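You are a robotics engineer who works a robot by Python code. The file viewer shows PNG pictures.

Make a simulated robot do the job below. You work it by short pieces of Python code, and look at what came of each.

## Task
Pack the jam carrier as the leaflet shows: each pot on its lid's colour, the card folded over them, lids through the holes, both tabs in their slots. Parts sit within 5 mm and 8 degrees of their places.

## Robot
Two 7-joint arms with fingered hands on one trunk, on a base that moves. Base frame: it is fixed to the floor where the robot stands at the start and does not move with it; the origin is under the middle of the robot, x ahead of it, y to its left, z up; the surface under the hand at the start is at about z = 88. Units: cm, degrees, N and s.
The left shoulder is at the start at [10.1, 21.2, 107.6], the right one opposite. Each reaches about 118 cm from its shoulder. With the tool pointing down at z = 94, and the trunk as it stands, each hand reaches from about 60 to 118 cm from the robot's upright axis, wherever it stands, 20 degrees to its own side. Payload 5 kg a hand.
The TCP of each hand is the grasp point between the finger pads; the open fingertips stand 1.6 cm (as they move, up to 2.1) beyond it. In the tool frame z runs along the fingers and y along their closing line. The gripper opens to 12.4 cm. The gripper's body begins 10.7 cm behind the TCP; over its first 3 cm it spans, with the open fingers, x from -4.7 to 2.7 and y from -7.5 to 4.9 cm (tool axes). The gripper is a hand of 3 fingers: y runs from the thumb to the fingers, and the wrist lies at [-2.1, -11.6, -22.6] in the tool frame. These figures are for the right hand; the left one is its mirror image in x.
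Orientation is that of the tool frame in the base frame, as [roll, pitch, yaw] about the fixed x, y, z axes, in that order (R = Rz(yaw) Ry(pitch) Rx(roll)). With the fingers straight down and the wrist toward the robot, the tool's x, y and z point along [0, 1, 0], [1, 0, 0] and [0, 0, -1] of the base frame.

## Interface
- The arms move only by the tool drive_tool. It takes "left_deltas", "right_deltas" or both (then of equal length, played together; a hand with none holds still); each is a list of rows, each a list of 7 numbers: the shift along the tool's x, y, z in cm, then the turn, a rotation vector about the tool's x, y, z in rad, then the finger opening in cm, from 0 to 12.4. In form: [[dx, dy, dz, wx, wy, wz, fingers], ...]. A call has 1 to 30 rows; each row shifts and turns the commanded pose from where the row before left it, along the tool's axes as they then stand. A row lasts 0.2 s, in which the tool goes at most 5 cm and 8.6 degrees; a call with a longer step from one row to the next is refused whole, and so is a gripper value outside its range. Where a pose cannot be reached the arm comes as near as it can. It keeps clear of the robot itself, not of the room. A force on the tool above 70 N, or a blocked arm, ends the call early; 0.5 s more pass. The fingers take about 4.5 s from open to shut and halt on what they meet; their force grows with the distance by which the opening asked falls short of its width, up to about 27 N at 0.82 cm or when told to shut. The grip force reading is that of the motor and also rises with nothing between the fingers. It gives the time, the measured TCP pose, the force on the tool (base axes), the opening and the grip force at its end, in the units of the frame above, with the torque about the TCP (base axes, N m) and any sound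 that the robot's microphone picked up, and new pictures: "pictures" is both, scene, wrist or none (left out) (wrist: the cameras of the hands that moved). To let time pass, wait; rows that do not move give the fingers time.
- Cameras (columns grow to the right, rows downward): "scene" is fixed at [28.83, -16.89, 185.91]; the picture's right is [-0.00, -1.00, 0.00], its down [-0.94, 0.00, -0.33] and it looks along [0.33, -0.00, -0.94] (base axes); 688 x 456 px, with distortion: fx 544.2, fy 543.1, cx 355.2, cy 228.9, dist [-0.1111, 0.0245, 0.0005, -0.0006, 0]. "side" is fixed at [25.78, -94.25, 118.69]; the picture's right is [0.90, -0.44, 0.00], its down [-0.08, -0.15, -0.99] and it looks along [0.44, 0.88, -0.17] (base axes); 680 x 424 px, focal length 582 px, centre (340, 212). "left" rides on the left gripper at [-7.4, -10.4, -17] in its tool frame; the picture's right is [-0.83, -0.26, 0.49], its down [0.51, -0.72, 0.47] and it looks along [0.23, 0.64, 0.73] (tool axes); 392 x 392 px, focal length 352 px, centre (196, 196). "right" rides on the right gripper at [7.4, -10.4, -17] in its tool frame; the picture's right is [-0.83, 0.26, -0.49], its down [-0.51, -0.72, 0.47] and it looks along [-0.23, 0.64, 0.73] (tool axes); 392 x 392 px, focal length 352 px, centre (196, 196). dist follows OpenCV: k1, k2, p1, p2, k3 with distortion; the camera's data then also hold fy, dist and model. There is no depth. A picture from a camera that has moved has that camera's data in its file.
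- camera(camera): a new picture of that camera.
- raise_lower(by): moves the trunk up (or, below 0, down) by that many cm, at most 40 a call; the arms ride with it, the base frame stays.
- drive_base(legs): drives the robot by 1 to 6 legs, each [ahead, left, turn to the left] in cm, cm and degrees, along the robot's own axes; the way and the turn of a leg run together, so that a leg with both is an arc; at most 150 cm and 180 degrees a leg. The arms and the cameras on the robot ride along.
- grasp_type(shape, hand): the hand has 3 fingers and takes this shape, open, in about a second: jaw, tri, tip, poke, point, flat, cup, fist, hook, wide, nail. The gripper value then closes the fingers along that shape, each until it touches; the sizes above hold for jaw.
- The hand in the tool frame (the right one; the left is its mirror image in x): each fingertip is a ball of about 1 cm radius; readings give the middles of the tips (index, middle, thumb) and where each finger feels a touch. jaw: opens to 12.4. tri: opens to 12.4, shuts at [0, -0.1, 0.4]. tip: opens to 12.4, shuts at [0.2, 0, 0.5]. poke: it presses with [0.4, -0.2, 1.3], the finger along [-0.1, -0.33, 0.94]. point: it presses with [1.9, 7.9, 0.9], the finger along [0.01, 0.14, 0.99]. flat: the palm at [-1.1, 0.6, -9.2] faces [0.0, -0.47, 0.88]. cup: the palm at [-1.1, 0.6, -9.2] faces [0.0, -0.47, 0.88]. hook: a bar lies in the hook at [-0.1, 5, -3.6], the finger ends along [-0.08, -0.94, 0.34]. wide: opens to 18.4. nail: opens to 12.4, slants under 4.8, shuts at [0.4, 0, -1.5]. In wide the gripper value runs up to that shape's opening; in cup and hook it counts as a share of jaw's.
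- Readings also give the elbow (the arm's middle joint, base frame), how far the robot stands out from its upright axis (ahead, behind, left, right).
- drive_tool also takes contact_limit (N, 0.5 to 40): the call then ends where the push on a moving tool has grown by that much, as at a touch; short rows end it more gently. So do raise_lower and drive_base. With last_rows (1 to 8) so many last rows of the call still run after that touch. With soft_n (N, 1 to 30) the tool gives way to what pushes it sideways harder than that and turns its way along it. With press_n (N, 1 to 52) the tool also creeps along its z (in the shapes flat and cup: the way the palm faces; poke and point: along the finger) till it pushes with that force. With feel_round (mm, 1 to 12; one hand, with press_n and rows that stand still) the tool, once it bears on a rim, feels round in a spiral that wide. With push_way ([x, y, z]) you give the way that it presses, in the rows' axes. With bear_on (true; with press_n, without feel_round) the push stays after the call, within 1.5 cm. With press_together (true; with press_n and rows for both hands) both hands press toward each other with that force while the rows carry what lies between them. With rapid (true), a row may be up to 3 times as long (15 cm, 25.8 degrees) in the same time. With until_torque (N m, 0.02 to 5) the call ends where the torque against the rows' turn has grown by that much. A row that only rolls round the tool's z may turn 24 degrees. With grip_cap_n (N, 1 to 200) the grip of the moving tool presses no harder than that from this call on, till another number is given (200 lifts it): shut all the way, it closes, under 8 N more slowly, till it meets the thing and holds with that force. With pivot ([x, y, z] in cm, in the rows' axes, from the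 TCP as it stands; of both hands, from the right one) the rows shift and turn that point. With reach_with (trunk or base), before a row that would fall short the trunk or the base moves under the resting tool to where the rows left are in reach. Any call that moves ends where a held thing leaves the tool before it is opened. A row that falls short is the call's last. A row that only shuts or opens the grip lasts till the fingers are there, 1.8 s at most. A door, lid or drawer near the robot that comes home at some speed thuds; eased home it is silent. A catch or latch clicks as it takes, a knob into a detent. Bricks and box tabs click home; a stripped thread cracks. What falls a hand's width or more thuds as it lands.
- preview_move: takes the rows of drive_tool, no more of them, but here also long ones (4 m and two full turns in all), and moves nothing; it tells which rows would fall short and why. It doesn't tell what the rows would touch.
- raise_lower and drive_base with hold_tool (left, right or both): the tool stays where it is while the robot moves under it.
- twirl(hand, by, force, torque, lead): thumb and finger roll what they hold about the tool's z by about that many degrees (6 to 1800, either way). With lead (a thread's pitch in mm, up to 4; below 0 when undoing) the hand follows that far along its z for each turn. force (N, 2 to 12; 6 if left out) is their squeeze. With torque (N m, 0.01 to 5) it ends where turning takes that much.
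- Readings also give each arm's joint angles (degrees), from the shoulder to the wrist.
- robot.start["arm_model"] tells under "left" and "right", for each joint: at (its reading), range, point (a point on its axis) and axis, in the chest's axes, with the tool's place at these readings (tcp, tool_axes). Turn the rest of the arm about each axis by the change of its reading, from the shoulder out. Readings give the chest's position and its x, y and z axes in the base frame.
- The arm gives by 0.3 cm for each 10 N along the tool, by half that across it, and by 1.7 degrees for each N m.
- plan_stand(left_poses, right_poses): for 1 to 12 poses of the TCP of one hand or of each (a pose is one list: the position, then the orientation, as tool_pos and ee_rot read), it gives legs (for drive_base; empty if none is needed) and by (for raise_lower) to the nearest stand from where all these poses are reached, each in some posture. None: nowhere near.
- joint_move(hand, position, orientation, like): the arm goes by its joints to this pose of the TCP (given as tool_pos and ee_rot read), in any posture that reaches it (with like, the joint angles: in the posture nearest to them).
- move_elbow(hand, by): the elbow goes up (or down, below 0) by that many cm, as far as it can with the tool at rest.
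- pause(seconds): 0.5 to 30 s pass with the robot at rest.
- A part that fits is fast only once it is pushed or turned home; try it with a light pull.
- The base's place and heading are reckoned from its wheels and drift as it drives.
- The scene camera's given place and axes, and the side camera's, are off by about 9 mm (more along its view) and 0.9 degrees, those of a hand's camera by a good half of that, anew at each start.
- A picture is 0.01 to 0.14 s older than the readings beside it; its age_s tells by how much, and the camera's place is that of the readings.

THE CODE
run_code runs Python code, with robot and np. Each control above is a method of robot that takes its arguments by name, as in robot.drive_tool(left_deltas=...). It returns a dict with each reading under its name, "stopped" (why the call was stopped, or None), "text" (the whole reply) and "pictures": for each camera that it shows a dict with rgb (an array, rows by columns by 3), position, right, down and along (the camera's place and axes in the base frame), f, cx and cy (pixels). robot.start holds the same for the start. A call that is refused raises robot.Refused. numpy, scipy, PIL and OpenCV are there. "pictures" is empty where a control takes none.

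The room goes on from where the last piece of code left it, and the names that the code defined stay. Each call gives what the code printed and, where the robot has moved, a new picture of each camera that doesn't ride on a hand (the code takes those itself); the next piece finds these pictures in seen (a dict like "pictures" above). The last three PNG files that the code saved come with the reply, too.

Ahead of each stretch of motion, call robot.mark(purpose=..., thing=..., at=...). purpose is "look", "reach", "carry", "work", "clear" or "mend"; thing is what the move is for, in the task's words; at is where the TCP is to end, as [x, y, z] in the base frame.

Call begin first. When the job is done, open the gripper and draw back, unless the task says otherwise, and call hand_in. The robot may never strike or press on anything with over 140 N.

Request:
begin()

```text
The code runs in /workdir/runs/start0.
clock: 0.0
left_tool_pos: [74.4, 19.46, 115.09]
left_ee_rot: [179.9, -0.1, 90.0]
left_force: [0.7, 0.1, 0.8]
left_torque: [-0.03, 0.04, 0.01]
left_width: 12.4
left_grasp_force: 0.1
left_shape: jaw
left_fingertips: [[-0.86, 7.09, 0.41], [1.59, 7.14, 0.56], [-0.06, -7.17, 0.18]]
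left_joint angles: [120.0, 38.4, -39.8, 106.8, 61.1, -115.2, 46.8]
left_elbow: [49.09, 48.97, 105.49]
right_tool_pos: [58.33, -38.11, 117.24]
right_ee_rot: [-179.9, 0.1, 90.1]
right_force: [0.3, -0.9, 0.3]
right_torque: [-0.03, 0.01, 0.02]
right_width: 12.37
right_grasp_force: 0.1
right_shape: jaw
right_fingertips: [[0.91, 7.04, 0.41], [-1.59, 7.3, 0.49], [-0.02, -7.22, 0.14]]
right_joint angles: [41.0, 112.8, 26.8, 120.0, 103.0, -73.9, 39.5]
right_elbow: [12.04, -64.61, 128.01]
trunk travel left (down, up): [-26.4, 29.9]
robot x, y, heading: [0.01, -0.05, -0.2]
stands out: [84.0, 29.9, 58.7, 74.1]
chest position: [8.59, 0.01, 108.82]
chest axes: [[0.8019, 0.0, -0.5975], [0.0, 1.0, 0.0], [0.5975, 0.0, 0.8019]]
at 0 s; pictures: scene, side
```

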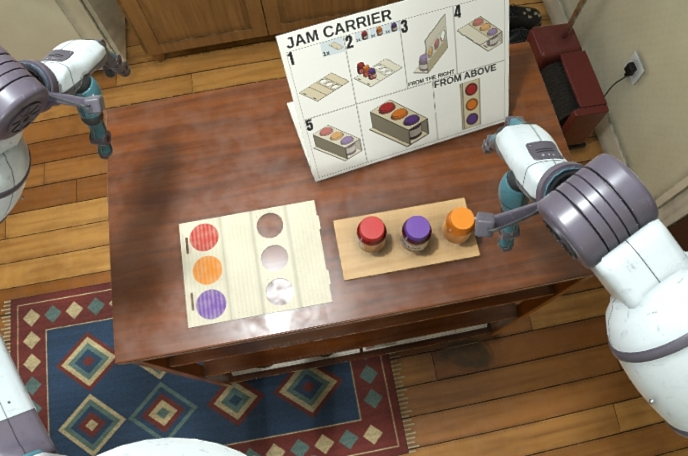

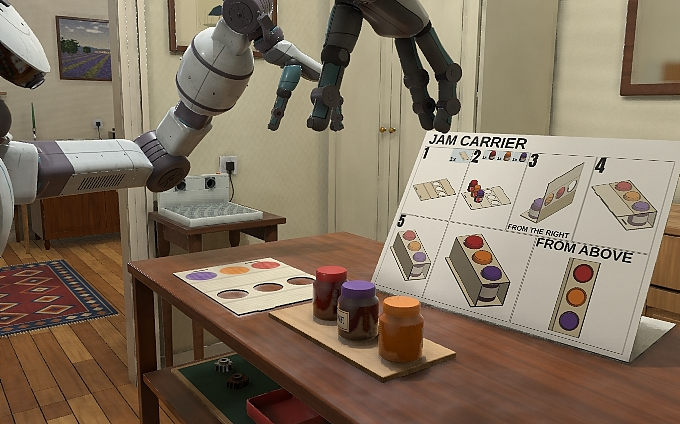

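```python
from PIL import Image
import cv2
print(robot.start.keys())
print({k:(v if k!='pictures' and k!='text' else None) for k,v in robot.start.items()})
P={}
for c in ['scene','side','left','right']:
    r=robot.camera(camera=c)
    P[c]=r['pictures'][c]
    print(c,{k:v for k,v in P[c].items() if k!='rgb'})
def crop(img,box,s,name):
    im=Image.fromarray(np.asarray(img).astype(np.uint8)).crop(box)
    im=im.resize((int(im.width*s),int(im.height*s)),Image.LANCZOS); im.save(name)
crop(P['scene']['rgb'],(270,0,520,190),5,'a.png')
crop(P['side']['rgb'],(370,120,680,370),4,'b.png')
crop(P['scene']['rgb'],(165,185,345,340),6,'c.png')
```

```text
dict_keys(['stopped', 'text', 'clock', 'left_tool_pos', 'left_ee_rot', 'left_force', 'left_torque', 'left_width', 'left_grasp_force', 'left_shape', 'left_fingertips', 'left_joint angles', 'left_elbow', 'right_tool_pos', 'right_ee_rot', 'right_force', 'right_torque', 'right_width', 'right_grasp_force', 'right_shape', 'right_fingertips', 'right_joint angles', 'right_elbow', 'trunk travel left (down, up)', 'robot x, y, heading', 'stands out', 'chest position', 'chest axes', 'pictures', 'arm_model'])
{'stopped': None, 'text': None, 'clock': 0.0, 'left_tool_pos': [74.4, 19.46, 115.09], 'left_ee_rot': [179.9, -0.1, 90.0], 'left_force': [0.7, 0.1, 0.8], 'left_torque': [-0.03, 0.04, 0.01], 'left_width': 12.4, 'left_grasp_force': 0.1, 'left_shape': 'jaw', 'left_fingertips': [[-0.86, 7.09, 0.41], [1.59, 7.14, 0.56], [-0.06, -7.17, 0.18]], 'left_joint angles': [120.0, 38.4, -39.8, 106.8, 61.1, -115.2, 46.8], 'left_elbow': [49.09, 48.97, 105.49], 'right_tool_pos': [58.33, -38.11, 117.24], 'right_ee_rot': [-179.9, 0.1, 90.1], 'right_force': [0.3, -0.9, 0.3], 'right_torque': [-0.03, 0.01, 0.02], 'right_width': 12.37, 'right_grasp_force': 0.1,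 'right_shape': 'jaw', 'right_fingertips': [[0.91, 7.04, 0.41], [-1.59, 7.3, 0.49], [-0.02, -7.22, 0.14]], 'right_joint angles': [41.0, 112.8, 26.8, 120.0, 103.0, -73.9, 39.5], 'right_elbow': [12.04, -64.61, 128.01], 'trunk travel left (down, up)': [-26.4, 29.9], 'robot x, y, heading': [0.01, -0.05, -0.2], 'stands out': [84.0, 29.9, 58.7, 74.1], 'chest position': [8.59, 0.01, 108.82], 'chest axes': [[0.8019, 0.0, -0.5975], [0.0, 1.0, 0.0], [0.5975, 0.0, 0.8019]], 'pictures': None, 'arm_model': {'left': {'at': [119.97, 38.42, -39.77, 106.79, 61.1, -115.17, 46.76], 'range': [[-66.0, 170.0], [-23.0, 147.0], [-147.0, 147.0], [2.0, 144.0], [-164.0, 164.0], [-115.0, 115.0], [-172.0, 172.0]], 'point': [[2.0, 12.79, 0.0], [2.0, 21.17, 0.0], [11.74, 30.09, 5.62], [34.33, 49.1, 21.83], [33.31, 41.4, 34.17], [26.29, 21.6, 55.62], [31.57, 21.6, 54.08]], 'axis': [[0.0, -1.0, 0.0], [-0.4995, 0.0, 0.8663], [-0.6787, -0.6214, -0.3914], [0.7333, -0.6022, -0.3156], [0.234, 0.6594, -0.7145], [-0.2045, -0.6851, -0.6992], [-0.9598, 0.0, 0.2808]], 'slides': [False, False, False, False, False, False, False], 'tcp': [49.05, 19.47, 44.46], 'tool_axes': [[-0.0001, 1.0, 0.0], [0.8019, 0.0001, 0.5975], [0.5975, 0.0, -0.8019]]}, 'right': {'at': [41.0, 112.78, 26.84, 119.97, 103.02, -73.92, 39.55], 'range': [[-66.0, 170.0], [-23.0, 147.0], [-147.0, 147.0], [2.0, 144.0], [-164.0, 164.0], [-115.0, 115.0], [-172.0, 172.0]], 'point': [[2.0, -12.8, 0.0], [2.0, -21.17, 0.0], [-1.65, -34.41, 4.19], [-8.71, -64.66, 17.21], [-2.09, -58.56, 28.68], [12.13, -40.19, 47.7], [17.41, -40.19, 46.16]], 'axis': [[0.0, -1.0, 0.0], [-0.7547, 0.0, -0.6561], [-0.254, -0.922, 0.2921], [-0.8805, 0.3454, 0.3247], [0.4736, 0.612, 0.6334], [0.1787, -0.771, 0.6113], [0.9599, 0.0001, -0.2805]], 'slides': [False, False, False, False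, False, False, False], 'tcp': [34.89, -38.05, 36.54], 'tool_axes': [[-0.0001, 1.0, -0.0001], [0.8017, 0.0002, 0.5978], [0.5978, 0.0, -0.8017]]}}}
scene {'position': array([ 28.83, -16.89, 185.91]), 'right': array([-0.0042, -1.    ,  0.    ]), 'down': array([-0.9433,  0.0039, -0.3319]), 'along': array([ 0.3319, -0.0014, -0.9433]), 'f': 544.2, 'cx': 355.2, 'cy': 228.9, 'fy': 543.1, 'dist': array([-0.1111,  0.0245,  0.0005, -0.0006,  0.    ]), 'model': 'radial', 'age_s': 0.031}
side {'position': array([ 25.78, -94.25, 118.69]), 'right': array([ 0.8961, -0.4438,  0.    ]), 'down': array([-0.0759, -0.1533, -0.9853]), 'along': array([ 0.4373,  0.8829, -0.1711]), 'f': 582.5, 'cx': 340.0, 'cy': 212.0, 'age_s': 0.045}
left {'position': array([ 64.09,  12.12, 132.12]), 'right': array([-0.2606, -0.8313, -0.4908]), 'down': array([-0.7218,  0.5054, -0.4728]), 'along': array([ 0.6411,  0.2311, -0.7319]), 'f': 351.6, 'cx': 196.0, 'cy': 196.0, 'age_s': 0.037}
right {'position': array([ 47.96, -30.55, 134.25]), 'right': array([ 0.2624, -0.8301,  0.4921]), 'down': array([-0.7209, -0.5076, -0.4719]), 'along': array([ 0.6415, -0.2309, -0.7315]), 'f': 351.6, 'cx': 196.0, 'cy': 196.0, 'age_s': 0.029}
at 0 s; pictures: a.png, b.png, c.png
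```

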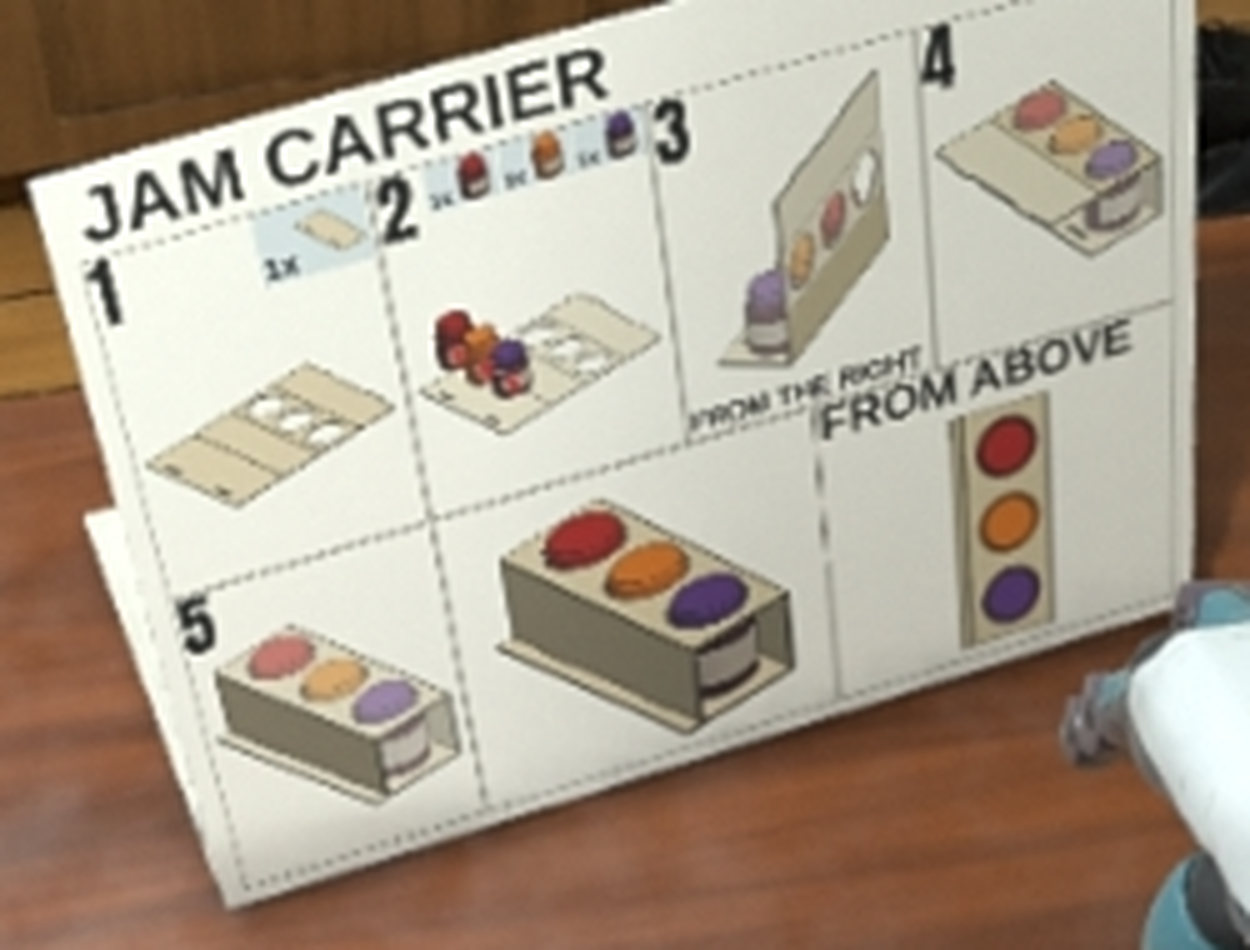

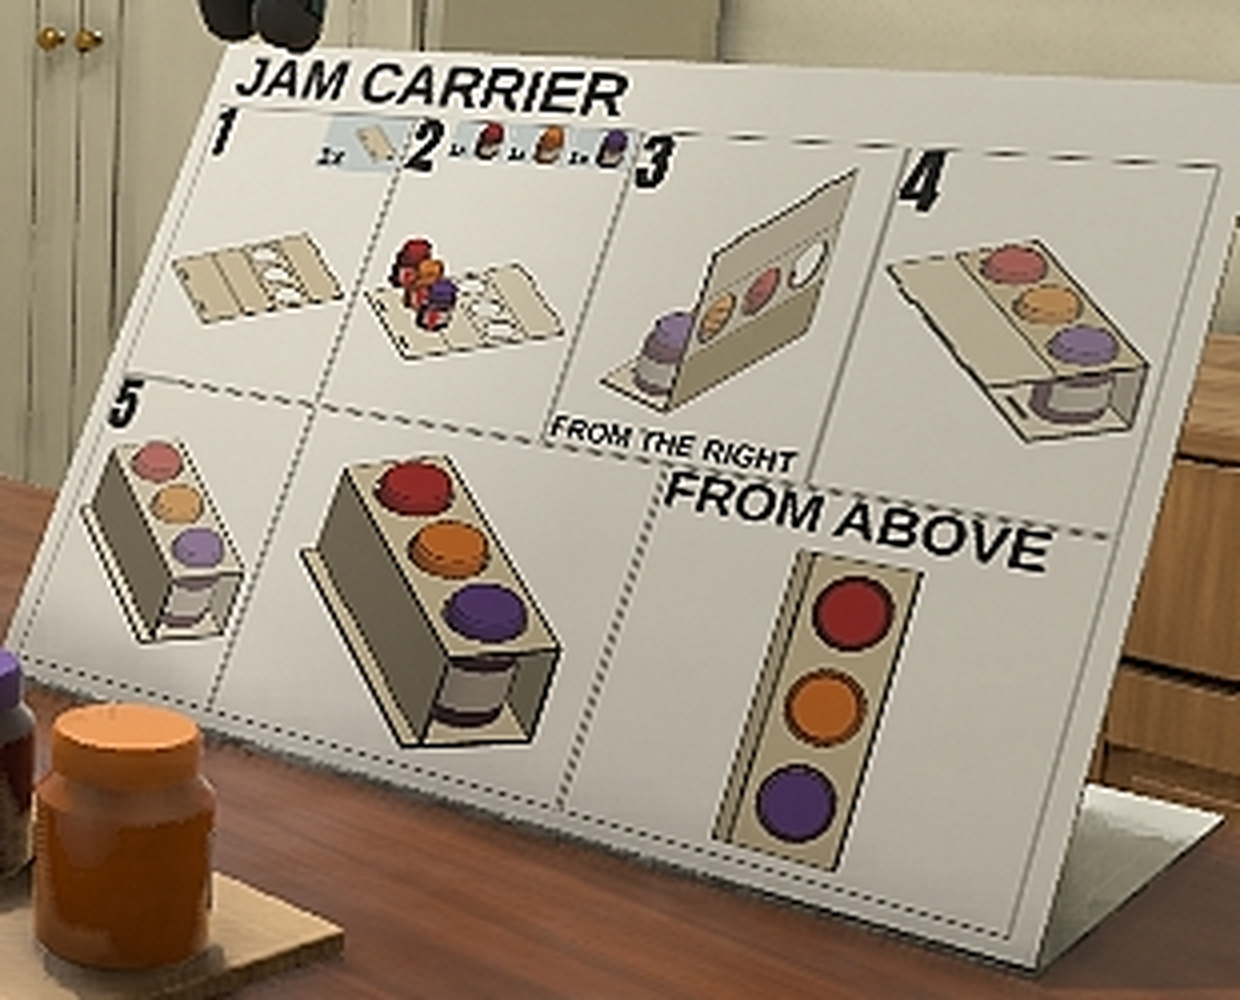

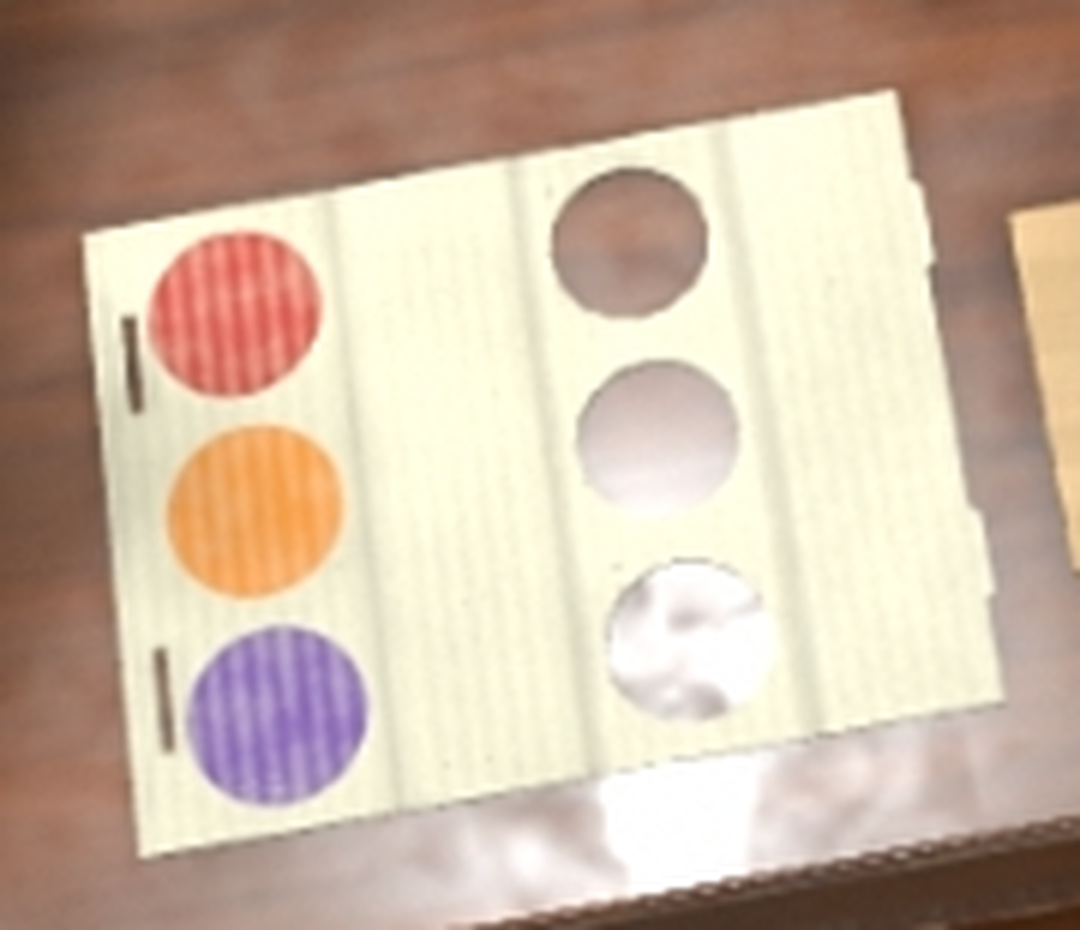

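```python
crop(P['side']['rgb'],(160,240,470,390),4.5,'a.png')
crop(P['scene']['rgb'],(320,180,500,290),6,'b.png')
im=np.hstack([P['left']['rgb'],P['right']['rgb']]);crop(im,(0,0,784,392),2,'c.png')
```

```text
at 0 s; pictures: a.png, b.png, c.png
```

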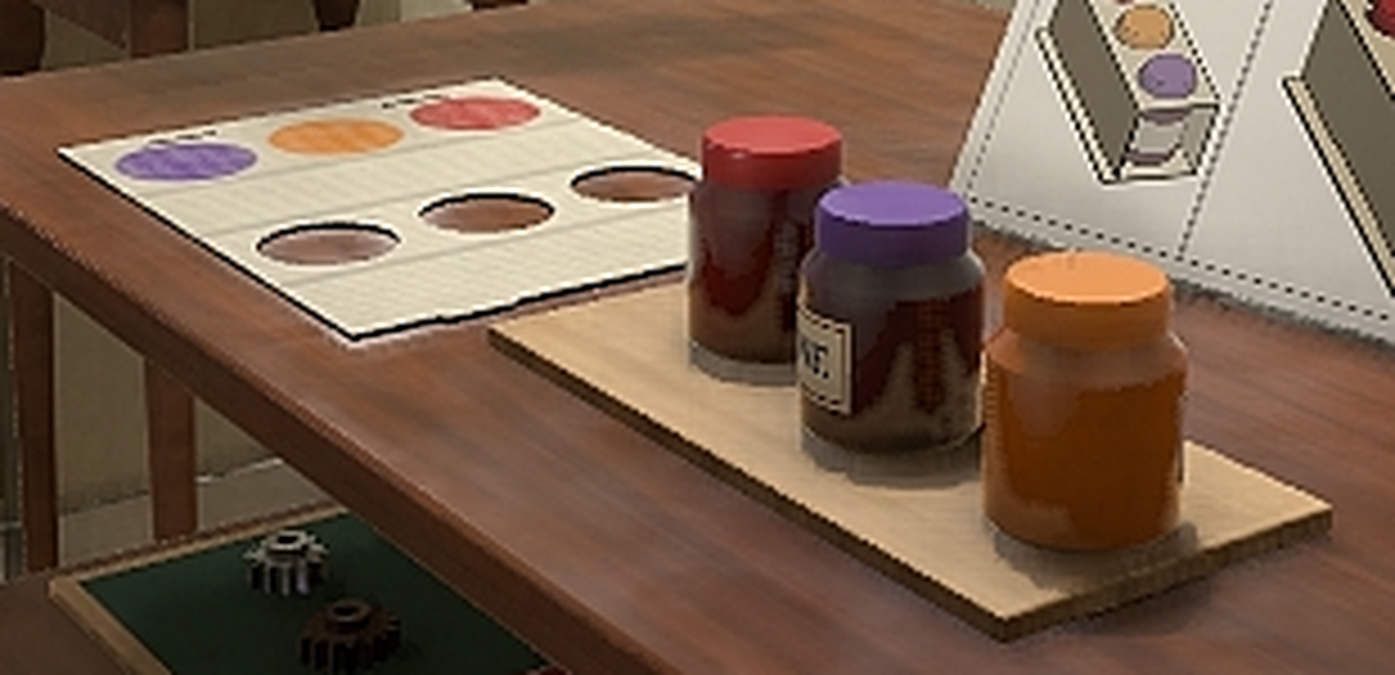

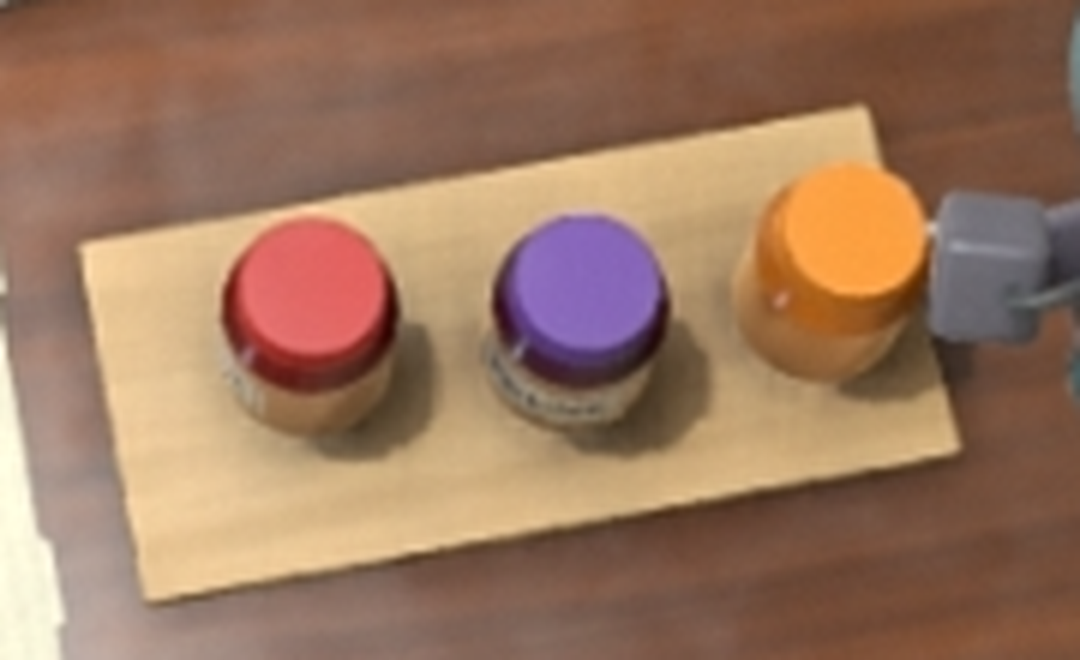

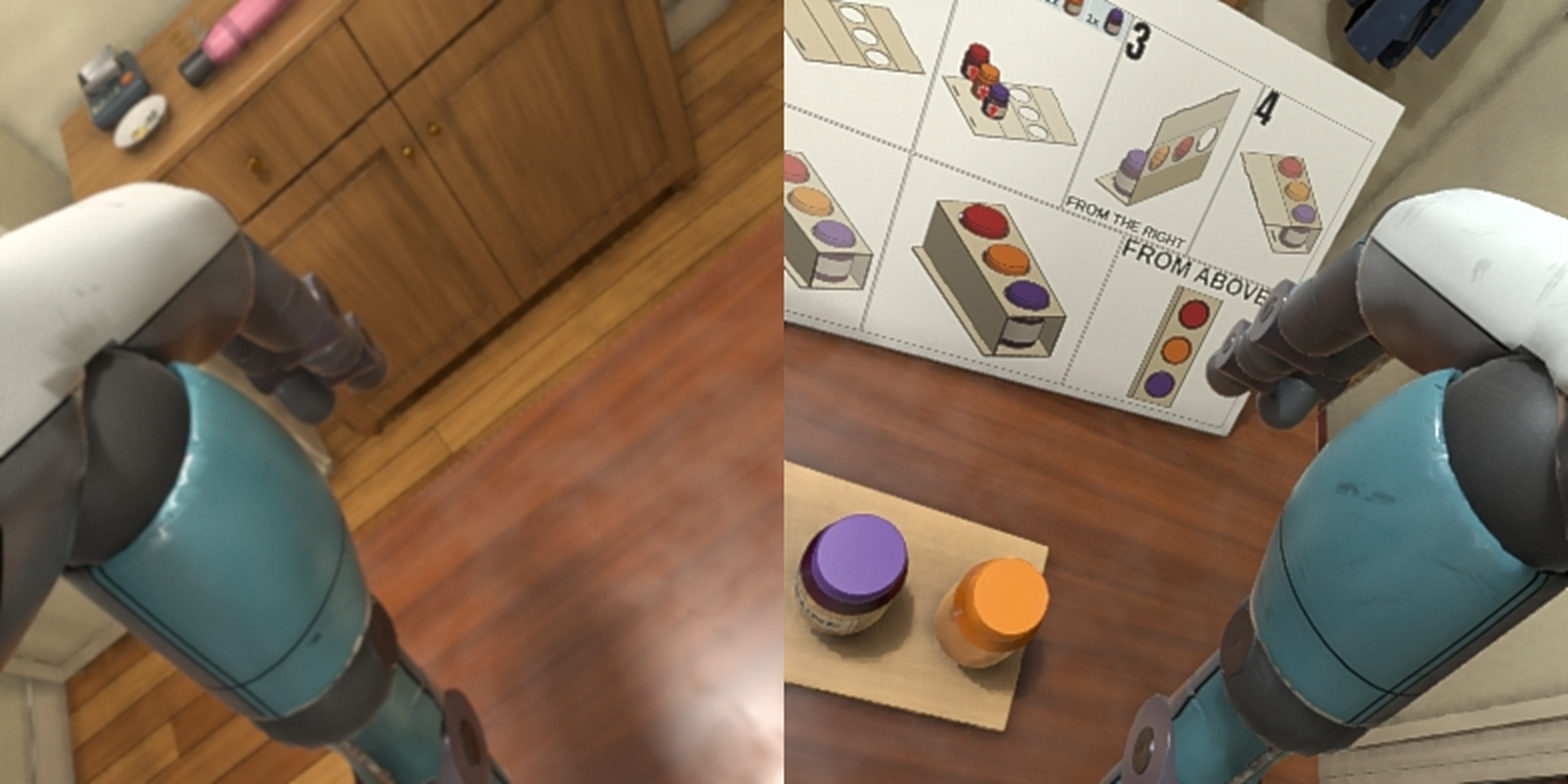

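```python
from scipy.spatial.transform import Rotation as Rot
from scipy.optimize import least_squares
np.set_printoptions(precision=2,suppress=True,linewidth=160)
def camR(c): return np.array([c['right'],c['down'],c['along']],float)
def ray(c,u,v):
    if 'dist' in c:
        K=np.array([[c['f'],0,c['cx']],[0,c['fy'],c['cy']],[0,0,1]])
        x,y=cv2.undistortPoints(np.array([[[u,v]]],float),K,np.array(c['dist']))[0,0]
    else: x=(u-c['cx'])/c['f'];y=(v-c['cy'])/c['f']
    d=camR(c).T@np.array([x,y,1]);return np.array(c['position'],float),d/np.linalg.norm(d)
def onz(c,u,v,z):
    o,d=ray(c,u,v);return o+d*(z-o[2])/d[2]
def proj(c,p):
    p=np.atleast_2d(p);q=(p-c['position'])@camR(c).T
    x=q[:,0]/q[:,2];y=q[:,1]/q[:,2]
    if 'dist' in c:
        k1,k2,p1,p2,k3=c['dist'];r2=x*x+y*y;s=1+k1*r2+k2*r2*r2
        x,y=x*s+2*p1*x*y+p2*(r2+2*x*x),y*s+p1*(r2+2*y*y)+2*p2*x*y
    return np.stack([c['f']*x+c['cx'],c.get('fy',c['f'])*y+c['cy']],1)
def tri(obs):
    A=np.zeros((3,3));b=np.zeros(3);rs=[]
    for c,u,v in obs:
        o,d=ray(c,u,v);M=np.eye(3)-np.outer(d,d);A+=M;b+=M@o;rs.append((o,M))
    p=np.linalg.solve(A,b);return p,[round(float(np.linalg.norm(M@(p-o))),2) for o,M in rs]
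def avg(cam,n=8):
    ims=[]
    for i in range(n):
        c=robot.camera(camera=cam)['pictures'][cam];ims.append(c['rgb'].astype(float))
    c=dict(c);c['rgb']=np.mean(ims,0);return c
for c in ['scene','side','right']: P[c]=avg(c)
S=P['scene'];D=P['side'];Rr=P['right']
sc=lambda x,y:(165+x/6-.5,185+y/6-.5)
sd=lambda x,y:(160+x/4.5-.5,240+y/4.5-.5)
s2=lambda x,y:(320+x/6-.5,180+y/6-.5)
pts={'NL':(sc(139,858),sd(57,149)),'FL':(sc(82,236),sd(495,79)),'NR':(sc(1004,700),sd(353,336)),
'red':(sc(235,314),sd(475,114)),'or':(sc(256,511),sd(336,137)),'pu':(sc(278,715),sd(187,161)),
'h1':(sc(630,243),sd(637,184)),'h2':(sc(657,437),sd(486,212)),'h3':(sc(690,640),sd(329,243)),
'lr':(s2(311,285),sd(773,134)),'lp':(s2(585,282),sd(893,204)),'lo':(s2(855,229),sd(1087,277)),
'bNL':(s2(146,602),sd(489,328)),'bNR':(s2(960,452),sd(1003,622)),'bFR':(s2(864,103),sd(1332,507))}
for k,(a,b) in pts.items():
    print(k,*tri([(S,*a),(D,*b)]),onz(S,*a,88.3),onz(D,*b,88.3))
print(robot.camera(camera='scene')['text'])
```

```text
NL [44.23 13.1  89.16] [0.02, 0.02] [44.35 13.37 88.3 ] [44.8  16.24 88.3 ]
FL [64.36 16.86 88.94] [0.22, 0.22] [64.36 17.12 88.3 ] [65.47 19.39 88.3 ]
NR [ 49.12 -12.74  88.67] [0.03, 0.03] [ 49.22 -12.73  88.3 ] [ 49.37 -11.74  88.3 ]
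red [61.66 11.67 88.87] [0.16, 0.16] [61.69 11.87 88.3 ] [62.55 13.8  88.3 ]
or [55.14 10.44 88.96] [0.11, 0.11] [55.21 10.64 88.3 ] [55.92 12.84 88.3 ]
pu [48.65  9.22 89.08] [0.05, 0.05] [48.76  9.44 88.3 ] [49.31 11.97 88.3 ]
h1 [64.09 -0.77 88.69] [0.19, 0.19] [64.04 -0.66 88.3 ] [64.83  0.55 88.3 ]
h2 [57.5  -1.9  88.79] [0.06, 0.06] [57.59 -1.81 88.3 ] [58.09 -0.36 88.3 ]
h3 [51.   -3.19 88.86] [0.02, 0.02] [51.11 -3.11 88.3 ] [51.5  -1.47 88.3 ]
lr [ 61.01 -19.91  95.87] [0.16, 0.16] [ 63.55 -20.11  88.3 ] [73.    4.92 88.3 ]
lp [ 61.12 -27.98  95.71] [0.15, 0.15] [ 63.61 -28.83  88.3 ] [72.81 -6.47 88.3 ]
lo [ 62.78 -36.11  95.64] [0.15, 0.15] [ 65.39 -37.6   88.3 ] [ 74.86 -17.46  88.3 ]
bNL [ 53.07 -14.92  89.01] [0.03, 0.03] [ 53.22 -14.9   88.3 ] [ 53.75 -13.02  88.3 ]
bNR [ 57.86 -40.36  88.54] [0.03, 0.03] [ 57.9  -40.41  88.3 ] [ 58.16 -39.92  88.3 ]
bFR [ 69.79 -38.21  88.49] [0.1, 0.1] [ 69.77 -38.21  88.3 ] [ 70.21 -37.82  88.3 ]
taken
at 0 s; pictures: none, as the robot has not moved
```

```python
from PIL import ImageDraw
def Rof(r,h): return Rot.from_euler('xyz',r[h+'_ee_rot'],degrees=True).as_matrix()
def tips(r,h): return np.array(r[h+'_tool_pos'])+np.array(r[h+'_fingertips'])@Rof(r,h).T
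def view(c,box,s,name=None,marks=None,lines=None,grid=10,gamma=1.0):
    a=np.clip(np.asarray(c['rgb'],float),0,255); a=255*(a/255)**gamma
    im=Image.fromarray(a.astype(np.uint8)).crop(box)
    im=im.resize((int(im.width*s),int(im.height*s)),Image.BICUBIC);d=ImageDraw.Draw(im)
    T=lambda u,v:((u+.5-box[0])*s,(v+.5-box[1])*s)
    if grid:
        for u in range(-(-box[0]//grid)*grid,box[2],grid):
            x,_=T(u,0);d.line([x,0,x,8],fill='cyan');d.text((x+2,8),str(u),fill='cyan')
        for v in range(-(-box[1]//grid)*grid,box[3],grid):
            _,y=T(0,v);d.line([0,y,8,y],fill='cyan');d.text((10,y-5),str(v),fill='cyan')
    if marks is not None:
        for u,v in proj(c,np.array(marks)):
            x,y=T(u,v);d.line([x-6,y,x+6,y],fill='lime');d.line([x,y-6,x,y+6],fill='lime')
    if lines is not None:
        for L in lines:
            d.line([T(u,v) for u,v in proj(c,np.array(L))],fill='lime')
    if name: im.save(name)
    return im
st=robot.start
T0=np.vstack([tips(st,'left'),tips(st,'right')]);print(T0,proj(D,T0),proj(S,T0))
view(D,(255,80,475,150),6,'a.png',T0,gamma=.6)
view(S,(70,30,150,170),7,'b.png',T0,gamma=.7)
view(S,(470,110,550,260),7,'c.png',T0,gamma=.7)
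```

```text
[[ 81.49  18.6  114.69]
 [ 81.54  21.05 114.55]
 [ 67.23  19.4  114.9 ]
 [ 65.37 -37.19 116.82]
 [ 65.63 -39.69 116.74]
 [ 51.11 -38.14 117.11]] [[339.25 129.83]
 [334.48 130.18]
 [274.99 129.69]
 [426.94 127.16]
 [441.57 128.36]
 [318.93 126.18]] [[131.89  67.42]
 [117.56  68.16]
 [112.21 145.75]
 [495.47 148.21]
 [512.22 146.93]
 [512.84 241.82]]
at 0 s; pictures: a.png, b.png, c.png
```

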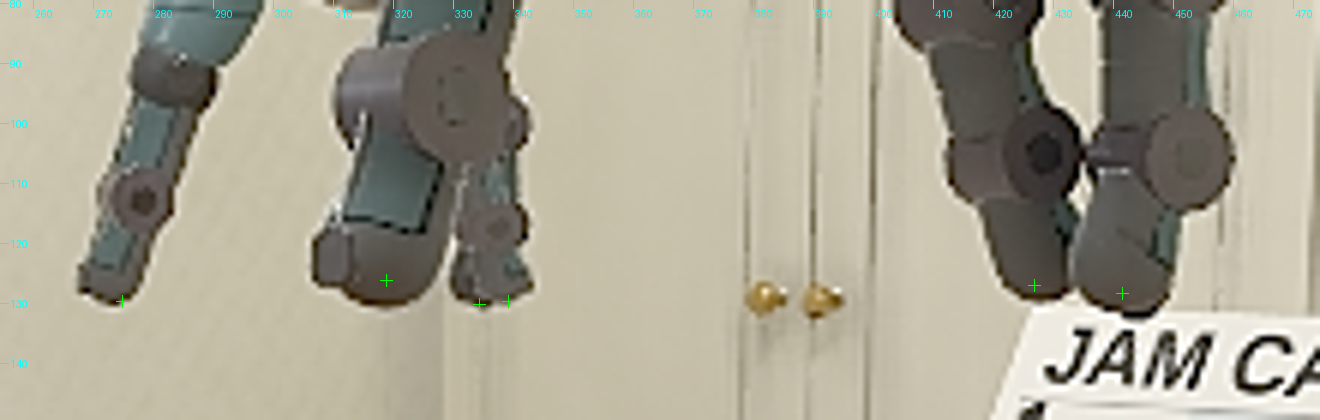

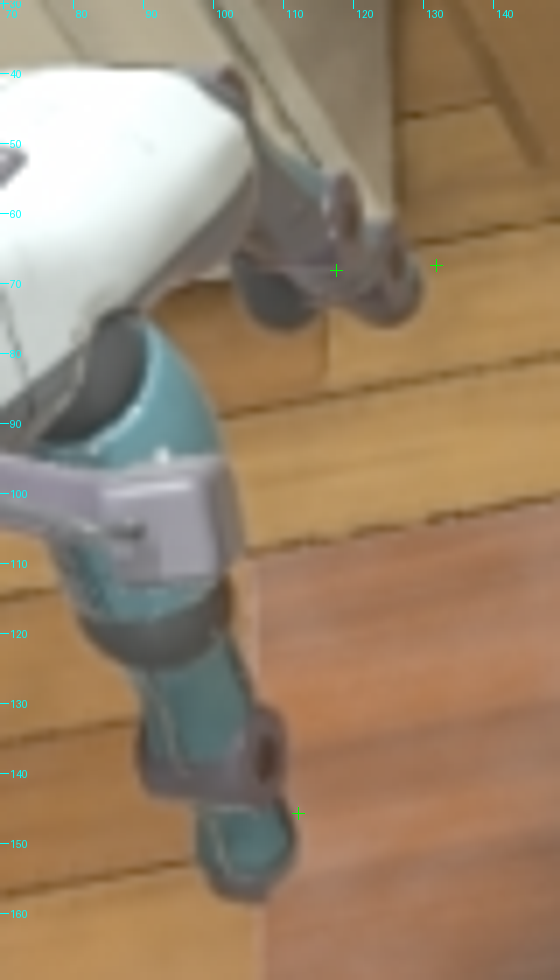

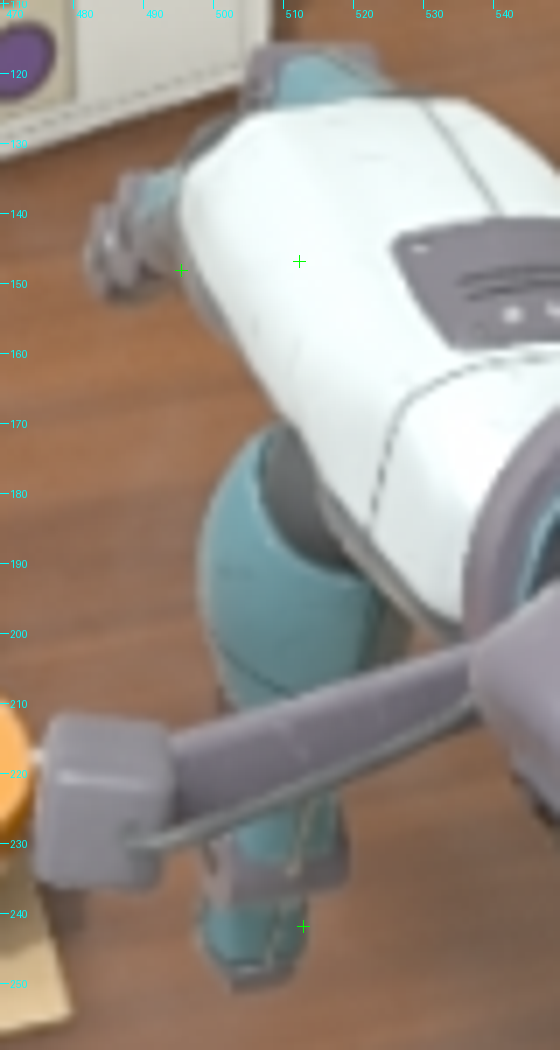

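```python
from scipy.ndimage import map_coordinates, gaussian_filter
def corr(c,d):
    c=dict(c);R=camR(c);U,_,Vt=np.linalg.svd(R);R=U@Vt
    R2=Rot.from_rotvec(np.radians(d[3:6])).as_matrix()@R
    c['position']=np.array(c['position'])+R.T@np.array(d[:3]);c['right'],c['down'],c['along']=R2;return c
lm=[('scene',0,(124.5,71)),('scene',1,(109.7,70.7)),('scene',2,(104.5,149.5)),('scene',3,(488,147.5)),('scene',5,(505.5,242)),
('side',2,(273.8,125.8)),('side',1,(334.3,126)),('side',5,(318.8,121.5)),('side',3,(427,121.3)),('side',4,(441.5,123.3))]
obs={k:[('scene',a),('side',b)] for k,(a,b) in pts.items()}
obs['lp'].append(('right',(38.5,276.5)));obs['lo'].append(('right',(112,297.5)));obs['bFR'].append(('right',(131.5,273)));obs['bNR'].append(('right',(110,365)))
keys=list(obs);grp={k:(1 if k[0]=='l' else 2 if k[0]=='b' else 0) for k in keys}
def res(x):
    C={n:corr(P[n],x[6*i:6*i+6]) for i,n in enumerate(['scene','side','right'])}
    r=list(x[:12]/np.tile([.5,.5,.8,.5,.5,.5],2))+list(x[12:18]/.3)
    for n,i,uv in lm: r+=list((proj(C[n],T0[i])[0]-uv)/1.0)
    for j,k in enumerate(keys):
        p=[x[21+2*j],x[22+2*j],x[18+grp[k]]]
        for n,uv in obs[k]: r+=list((proj(C[n],np.array(p))[0]-uv)/.4)
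    return np.array(r)
x0=np.r_[np.zeros(18),88.3,95.7,88.6,np.concatenate([tri([(S,*pts[k][0]),(D,*pts[k][1])])[0][:2] for k in keys])]
o=least_squares(res,x0);x=o.x;print(o.cost,x[:18].reshape(3,6),x[18:21])
for j,k in enumerate(keys):print(k,x[21+2*j:23+2*j])
Sc=corr(S,x[:6]);Dc=corr(D,x[6:12]);xba=x.copy()
NL=onz(Sc,*sc(139,858),x[18]);FL=onz(Sc,*sc(82,236),x[18]);NR=onz(Sc,*sc(1004,700),x[18])
av=(FL-NL)/np.linalg.norm(FL-NL);bv=(NR-NL)/np.linalg.norm(NR-NL);print(np.degrees(np.arctan2(av[1],av[0])),np.degrees(np.arctan2(bv[0],-bv[1])))
for n,p in dict(FL=(82,236),NR=(1004,700),FR=(894,90),c1n=(402,808),c1f=(328,193),c2n=(597,773),c2f=(514,160),c3n=(817,735),c3f=(720,123),s1a=(128,315),s1b=(137,413),s2a=(160,648),s2b=(169,752),t1a=(921,183),t1b=(936,262),t2a=(982,511),t2b=(997,593),red=(235,314),orr=(256,511),pu=(278,715),h1=(630,243),h2=(657,437),h3=(690,640),h2l=(576,445),h2r=(739,425),ol=(167,520),orr2=(344,500)).items():
    q=onz(Sc,*sc(*p),x[18])-NL;print(n,round(q@av,2),round(q@bv,2))
```

```text
13.416964418177999 [[ 0.47 -0.43 -0.21  0.22 -0.35 -0.54]
 [-0.03  0.3   0.55  0.21 -0.17  0.5 ]
 [-0.14 -0.23 -0.32 -0.04  0.3  -0.18]] [88.32 95.6  88.71]
NL [44.65 12.53]
FL [64.74 16.02]
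NR [ 49.25 -13.69]
red [61.99 10.8 ]
or [55.5   9.66]
pu [49.03  8.55]
h1 [64.26 -1.78]
h2 [57.71 -2.83]
h3 [51.24 -4.05]
lr [ 60.99 -20.94]
lp [ 60.99 -29.08]
lo [ 62.5  -37.12]
bNL [ 53.16 -15.92]
bNR [ 57.59 -41.46]
bFR [ 69.36 -39.33]
9.911382943017616 9.981136527855643
FL 20.36 0.02
NR 0.03 26.59
FR 20.44 26.59
c1n 0.09 8.1
c1f 20.33 8.07
c2n 0.08 14.08
c2f 20.33 14.15
c3n 0.02 20.83
c3f 20.35 20.88
s1a 17.4 1.28
s1b 14.07 1.27
s2a 6.37 1.28
s2b 3.08 1.24
t1a 17.09 26.92
t1b 14.35 26.94
t2a 6.02 26.97
t2b 3.36 26.97
red 16.79 4.69
orr 10.19 4.69
pu 3.62 4.68
h1 16.81 17.45
h2 10.25 17.39
h3 3.64 17.47
h2l 10.47 14.86
h2r 10.17 19.98
ol 10.41 1.89
orr2 10.03 7.46
at 0 s; pictures: none, as the robot has not moved
```

```python
from scipy.spatial.transform import Slerp
TH=np.radians(9.95);O=np.array([44.66,12.53,88.0])
def axes():
    return np.array([np.cos(TH),np.sin(TH),0]),np.array([np.sin(TH),-np.cos(TH),0]),np.array([0,0,1.])
def C(a,b,h):
    A,B,Z=axes();return O+a*A+b*B+h*Z
def toC(p):
    return (np.array(p)-O)@np.array(axes()).T
def Rd(yaw=0,tilt=0,pitch=0):
    # yaw: tool y from the card's long axis (left +); tilt: hand body leans to the right (+) about the card's long axis
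    A,B,Z=axes()
    R=Rot.from_euler('xyz',[180,0,90+np.degrees(TH)+yaw],degrees=True)*Rot.from_euler('x',pitch,degrees=True)
    return (Rot.from_rotvec(A*np.radians(tilt))*R).as_matrix()
def eul(R): return list(Rot.from_matrix(R).as_euler('xyz',degrees=True))
def pose(p,R): return [float(v) for v in list(p)+eul(R)]
print(Rd(0,30))
rp=[pose([61,-20.9,95],Rd(10)),pose([62.5,-37.1,95],Rd(10)),pose([61,-20.9,105],Rd(15)),pose(C(3.6,4.7,7),Rd(70)),pose(C(3.6,4.7,16),Rd(70)),pose(C(16.8,4.7,7),Rd(70)),
    pose(C(10.2,14,11),Rd(0,55)),pose(C(10.2,9,12),Rd(0,45)),pose(C(10.2,2.3,7.5),Rd(0,30))]
lp=[pose(C(13.5,17.46,1.5),Rd(0,0)),pose(C(13.5,17.46,12),Rd(0,0)),pose(C(13.5,11,10),Rd(0,-45)),pose(C(10.2,-3,8),Rd(0,-30)),pose(C(10.2,0,2.5),Rd(0,-45))]
print(robot.plan_stand(left_poses=lp,right_poses=rp)['text'])
for p in rp: print('R',np.array(p),robot.plan_stand(right_poses=[p])['text'])
for p in lp: print('L',np.array(p),robot.plan_stand(left_poses=[p])['text'])
AM=st['arm_model']
def fk(h,q,r,full=False):
    m=AM[h];R=np.eye(3);t=np.zeros(3);js=[]
    for i in range(7):
        p=np.array(m['point'][i]);js.append(R@p+t);Ri=Rot.from_rotvec(np.array(m['axis'][i])*np.radians(q[i]-m['at'][i])).as_matrix()
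        t=t+R@(p-Ri@p);R=R@Ri
    Rc=np.array(r['chest axes']).T;pc=np.array(r['chest position'])
    P_=pc+Rc@(R@np.array(m['tcp'])+t);Rt=Rc@R@np.array(m['tool_axes']).T
    if full: return P_,Rt,pc+np.array(js)@Rc.T
    return P_,Rt
def ik(h,p,R,r,q0,w=.002):
    rg=np.array(AM[h]['range']);q0=np.clip(q0,rg[:,0]+.1,rg[:,1]-.1)
    def f(q):
        P_,Rt=fk(h,q,r);u=(q-rg.mean(1))/(np.diff(rg)[:,0]/2)
        return np.r_[P_-p,30*Rot.from_matrix(Rt@R.T).as_rotvec(),w*.2*(q-q0),.1*u**4]
    o=least_squares(f,q0,bounds=(rg[:,0],rg[:,1]));return o.x,np.linalg.norm(o.fun[:6])
for back in [0,12,20]:
    r=dict(st);r['chest position']=np.array(st['chest position'])-[back,0,0];print('back',back)
    for h,ps in (('right',rp),('left',lp)):
        q=np.array(st[h+'_joint angles'])
        for p in ps:
            q,e=ik(h,np.array(p[:3]),Rot.from_euler('xyz',p[3:],degrees=True).as_matrix(),r,q);print(h,q.round(),round(e,2),fk(h,q,r,True)[2][3].round())
```

```text
[[-0.15  0.98 -0.09]
 [ 0.85  0.17  0.49]
 [ 0.5   0.   -0.87]]
legs: [[-7.5, 0.0, 0.0]]
by: 0.0
R [ 61.   -20.9   95.   180.     0.   109.95] legs: []
by: 0.0
R [ 62.5  -37.1   95.   180.     0.   109.95] legs: []
by: 0.0
R [ 61.   -20.9  105.   180.     0.   114.95] legs: []
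by: 0.0
R [  49.02    8.52   95.   -180.      0.    169.95] legs: []
by: 0.0
R [  49.02    8.52  104.   -180.      0.    169.95] legs: []
by: 0.0
R [  62.02   10.8    95.   -180.      0.    169.95] legs: []
by: 0.0
R [ 57.13   0.5   99.   180.   -55.    99.95] legs: []
by: 0.0
R [ 56.26   5.43 100.   180.   -45.    99.95] legs: []
by: 0.0
R [ 55.1   12.03  95.5  180.   -30.    99.95] legs: []
by: 0.0
L [ 60.97  -2.33  89.5  180.     0.    99.95] legs: []
by: 0.0
L [ 60.97  -2.33 100.   180.     0.    99.95] legs: []
by: 0.0
L [ 59.86   4.03  98.   180.    45.    99.95] legs: []
by: 0.0
L [ 54.19  17.25  96.   180.    30.    99.95] legs: [[-7.5, 0.0, 0.0]]
by: 0.0
L [ 54.71  14.29  90.5  180.    45.    99.95] legs: [[-7.5, 0.0, 0.0]]
by: 0.0
back 0
right [  0. 116.  44. 135.  79. -53.  53.] 0.0 [ 26. -63. 125.]
right [  6.  96.  41. 126.  87. -61.  23.] 0.0 [ 16. -68. 113.]
right [  1. 115.  57. 129.  95. -60.  38.] 0.0 [ 25. -63. 125.]
right [-31. 143.  82. 132.  96. -46.  17.] 0.0 [ 48. -47. 122.]
right [-24. 143.  87. 128. 110. -51.  12.] 0.0 [ 45. -47. 127.]
right [-43. 147.  90. 114. 100. -54.   1.] 0.2 [ 52. -44. 116.]
right [-31. 117.  70. 139.  59. -25. 110.] 0.0 [ 34. -62. 116.]
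right [-27. 128.  72. 139.  60. -37. 114.] 0.0 [ 39. -57. 121.]
right [-35. 144.  81. 137.  59. -59. 115.] 0.0 [ 49. -47. 120.]
left [140.  30. -96. 130.  64. -95. 109.] 0.0 [ 53.  42. 117.]
left [148.  30. -91. 127.  75. -97. 104.] 0.0 [ 50.  42. 124.]
left [113.  61. -67. 144.  52. -66. 113.] 0.0 [ 36.  61. 103.]
left [147.  79. -97. 144.  73. -61.  91.] 2.75 [ 22.  68. 111.]
left [ 142.   82. -111.  144.   54.  -38.  103.] 3.23 [ 20.  68. 109.]
back 12
right [-14. 123.  55. 118.  83. -50.  44.] 0.0 [ 22. -60. 124.]
right [-11. 110.  51. 109.  92. -52.  18.] 0.0 [ 14. -65. 119.]
right [-14. 122.  66. 112.  95. -59.  31.] 0.0 [ 21. -60. 125.]
right [-36. 145.  82. 116. 105. -49.  -1.] 0.0 [ 37. -46. 120.]
right [-30. 145.  86. 112. 113. -55.  -3.] 0.0 [ 36. -46. 124.]
right [-45. 147.  90. 100. 106. -53. -14.] 3.53 [ 40. -44. 114.]
right [-31. 125.  67. 122.  79. -18.  88.] 0.0 [ 27. -58. 118.]
right [-30. 132.  72. 122.  72. -31.  96.] 0.0 [ 31. -54. 120.]
right [-37. 144.  80. 121.  64. -51. 100.] 0.0 [ 38. -46. 119.]
left [134.  29. -92. 114.  59. -92.  94.] 0.0 [ 41.  41. 113.]
left [143.  29. -90. 111.  69. -93.  91.] 0.0 [ 40.  41. 120.]
left [112.  55. -67. 127.  55. -60. 102.] 0.0 [ 28.  58. 102.]
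left [112.  69. -63. 133.  65. -67.  86.] 0.0 [ 18.  65. 104.]
left [ 96.  71. -59. 134.  55. -49.  95.] 0.0 [ 15.  65. 100.]
back 20
right [-22. 128.  61. 105.  86. -50.  36.] 0.0 [ 19. -57. 123.]
right [-21. 118.  58.  97.  97. -50.  13.] 0.0 [ 12. -62. 120.]
right [-21. 128.  71. 100.  96. -59.  24.] 0.0 [ 18. -57. 124.]
right [-44. 147.  90. 104. 105. -56. -10.] 0.23 [ 32. -44. 115.]
right [-36. 147.  90. 102. 113. -59. -12.] 0.92 [ 30. -44. 120.]
right [-46. 147.  90.  93. 109. -51. -23.] 6.78 [ 32. -44. 113.]
right [-34. 131.  68. 110. 102. -17.  65.] 0.0 [ 22. -55. 118.]
right [-33. 136.  73. 110.  84. -29.  81.] 0.0 [ 25. -52. 119.]
right [-39. 147.  81. 110.  70. -47.  89.] 0.0 [ 31. -44. 117.]
left [130.  27. -88. 102.  56. -89.  85.] 0.0 [ 34.  40. 110.]
left [140.  26. -89.  99.  66. -90.  82.] 0.0 [ 34.  39. 118.]
left [112.  50. -66. 115.  58. -58.  93.] 0.0 [ 23.  56. 101.]
left [113.  63. -64. 122.  65. -66.  80.] 0.0 [ 15.  62. 103.]
left [ 98.  64. -60. 122.  59. -49.  87.] 0.0 [12. 63. 98.]
at 0 s; pictures: scene, side
```

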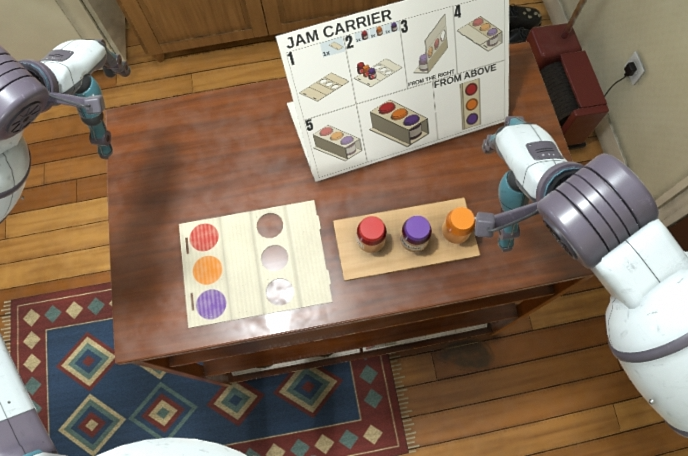

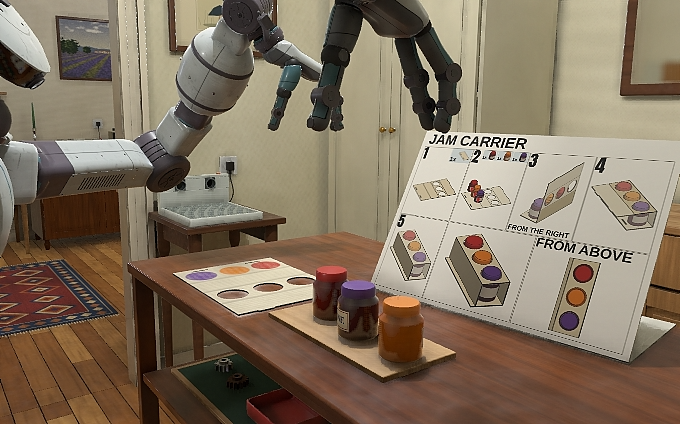

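```python
def stand(dx,dy,dth,r=st):
    Rz=Rot.from_euler('z',dth,degrees=True).as_matrix();r=dict(r)
    r['chest position']=Rz@np.array(r['chest position'])+[dx,dy,0];r['chest axes']=(Rz@np.array(r['chest axes']).T).T;return r
for s_ in [(-10,0,10),(-10,6,10),(-12,12,0),(-14,4,10),(-8,16,0)]:
    r=stand(*s_);print(s_)
    for h,ps in (('right',rp),('left',lp)):
        q=np.array(st[h+'_joint angles']);rg=np.array(AM[h]['range']);out=[]
        for p in ps:
            q,e=ik(h,np.array(p[:3]),Rot.from_euler('xyz',p[3:],degrees=True).as_matrix(),r,q)
            m=np.minimum(q-rg[:,0],rg[:,1]-q);out.append(f"{m.min():.0f}(j{m.argmin()+1})"+(f" E{e:.1f}" if e>.1 else ''))
        print('  ',h,out)
```

```text
(-10, 0, 10)
   right ['19(j4)', '28(j4)', '24(j4)', '15(j2)', '15(j2)', '9(j2)', '14(j4)', '13(j4)', '14(j4)']
   left ['25(j6)', '24(j6)', '20(j4)', '13(j4)', '13(j4)']
(-10, 6, 10)
   right ['21(j4)', '33(j4)', '26(j4)', '17(j4)', '21(j4)', '15(j2)', '15(j4)', '13(j4)', '12(j4)']
   left ['24(j6)', '23(j6)', '21(j4)', '13(j4)', '12(j4)']
(-12, 12, 0)
   right ['30(j4)', '43(j2)', '33(j2)', '16(j2)', '15(j2)', '6(j2)', '24(j4)', '21(j4)', '16(j2)']
   left ['23(j6)', '22(j6)', '20(j4)', '11(j4)', '10(j4)']
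(-14, 4, 10)
   right ['26(j4)', '37(j4)', '31(j4)', '19(j2)', '18(j2)', '11(j2)', '20(j4)', '19(j4)', '18(j4)']
   left ['26(j6)', '25(j6)', '26(j4)', '19(j4)', '18(j4)']
(-8, 16, 0)
   right ['27(j4)', '42(j4)', '32(j4)', '18(j4)', '21(j4)', '13(j2)', '20(j4)', '16(j4)', '12(j4)']
   left ['22(j6)', '21(j6)', '16(j4)', '6(j4)', '5(j4)']
at 0 s; pictures: none, as the robot has not moved
```

```python
robot.mark(purpose='reach',thing='red pot (stand square to the table)',at=[52,-22.4,117.2])
r=robot.drive_base(legs=[[-11.5,6,10]]);print(r['text']);last=r
LOG=[]
def snap(cams=('scene','side'),n=4):
    e={'r':last}
    for c in cams: e[c]=avg(c,n)
    LOG.append(e);return e
e=snap(('scene','side','left','right'))
T1=np.vstack([tips(r,'left'),tips(r,'right')]);print(T1,proj(Sc,T1),proj(Dc,T1))
view(e['right'],(0,0,392,392),3,'a.png',T1[3:],grid=20)
```

```text
clock: 1.7
left_tool_pos: [58.14, 37.15, 115.2]
left_ee_rot: [179.8, 0.2, 99.8]
left_force: [0.0, 0.1, 0.0]
left_torque: [-0.01, 0.0, -0.02]
left_width: 12.38
left_grasp_force: 0.1
left_shape: jaw
left_fingertips: [[-0.86, 7.09, 0.41], [1.59, 7.14, 0.56], [-0.06, -7.17, 0.18]]
left_joint angles: [120.0, 38.4, -39.8, 106.8, 61.1, -115.2, 46.8]
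left_elbow: [28.05, 62.1, 105.8]
right_tool_pos: [52.23, -22.15, 117.33]
right_ee_rot: [179.9, 0.1, 100.0]
right_force: [-0.6, 0.4, 1.0]
right_torque: [-0.02, -0.01, -0.02]
right_width: 12.37
right_grasp_force: 0.1
right_shape: jaw
right_fingertips: [[0.91, 7.04, 0.41], [-1.59, 7.3, 0.49], [-0.02, -7.22, 0.14]]
right_joint angles: [41.0, 112.8, 26.9, 120.0, 103.0, -73.9, 39.6]
right_elbow: [11.08, -56.45, 127.98]
trunk travel left (down, up): [-26.4, 29.9]
robot x, y, heading: [-11.53, 5.37, 9.9]
stands out: [83.8, 29.9, 58.8, 74.0]
chest position: [-3.32, 6.66, 108.74]
chest axes: [[0.7906, 0.138, -0.5966], [-0.1726, 0.985, -0.0008], [0.5875, 0.1036, 0.8026]]
[[ 65.27  37.51 114.82]
 [ 64.91  39.93 114.66]
 [ 51.09  35.87 115.  ]
 [ 59.01 -20.03 116.93]
 [ 59.7  -22.45 116.86]
 [ 45.12 -23.42 117.18]] [[ -9.38 164.17]
 [-23.75 167.25]
 [-19.65 252.71]
 [369.84 189.52]
 [387.07 184.97]
 [398.55 286.71]] [[238.55 123.18]
 [233.99 123.6 ]
 [176.9  122.72]
 [316.24 118.65]
 [328.34 119.56]
 [223.09 117.03]]
at 2 s; pictures: scene, side, a.png
```

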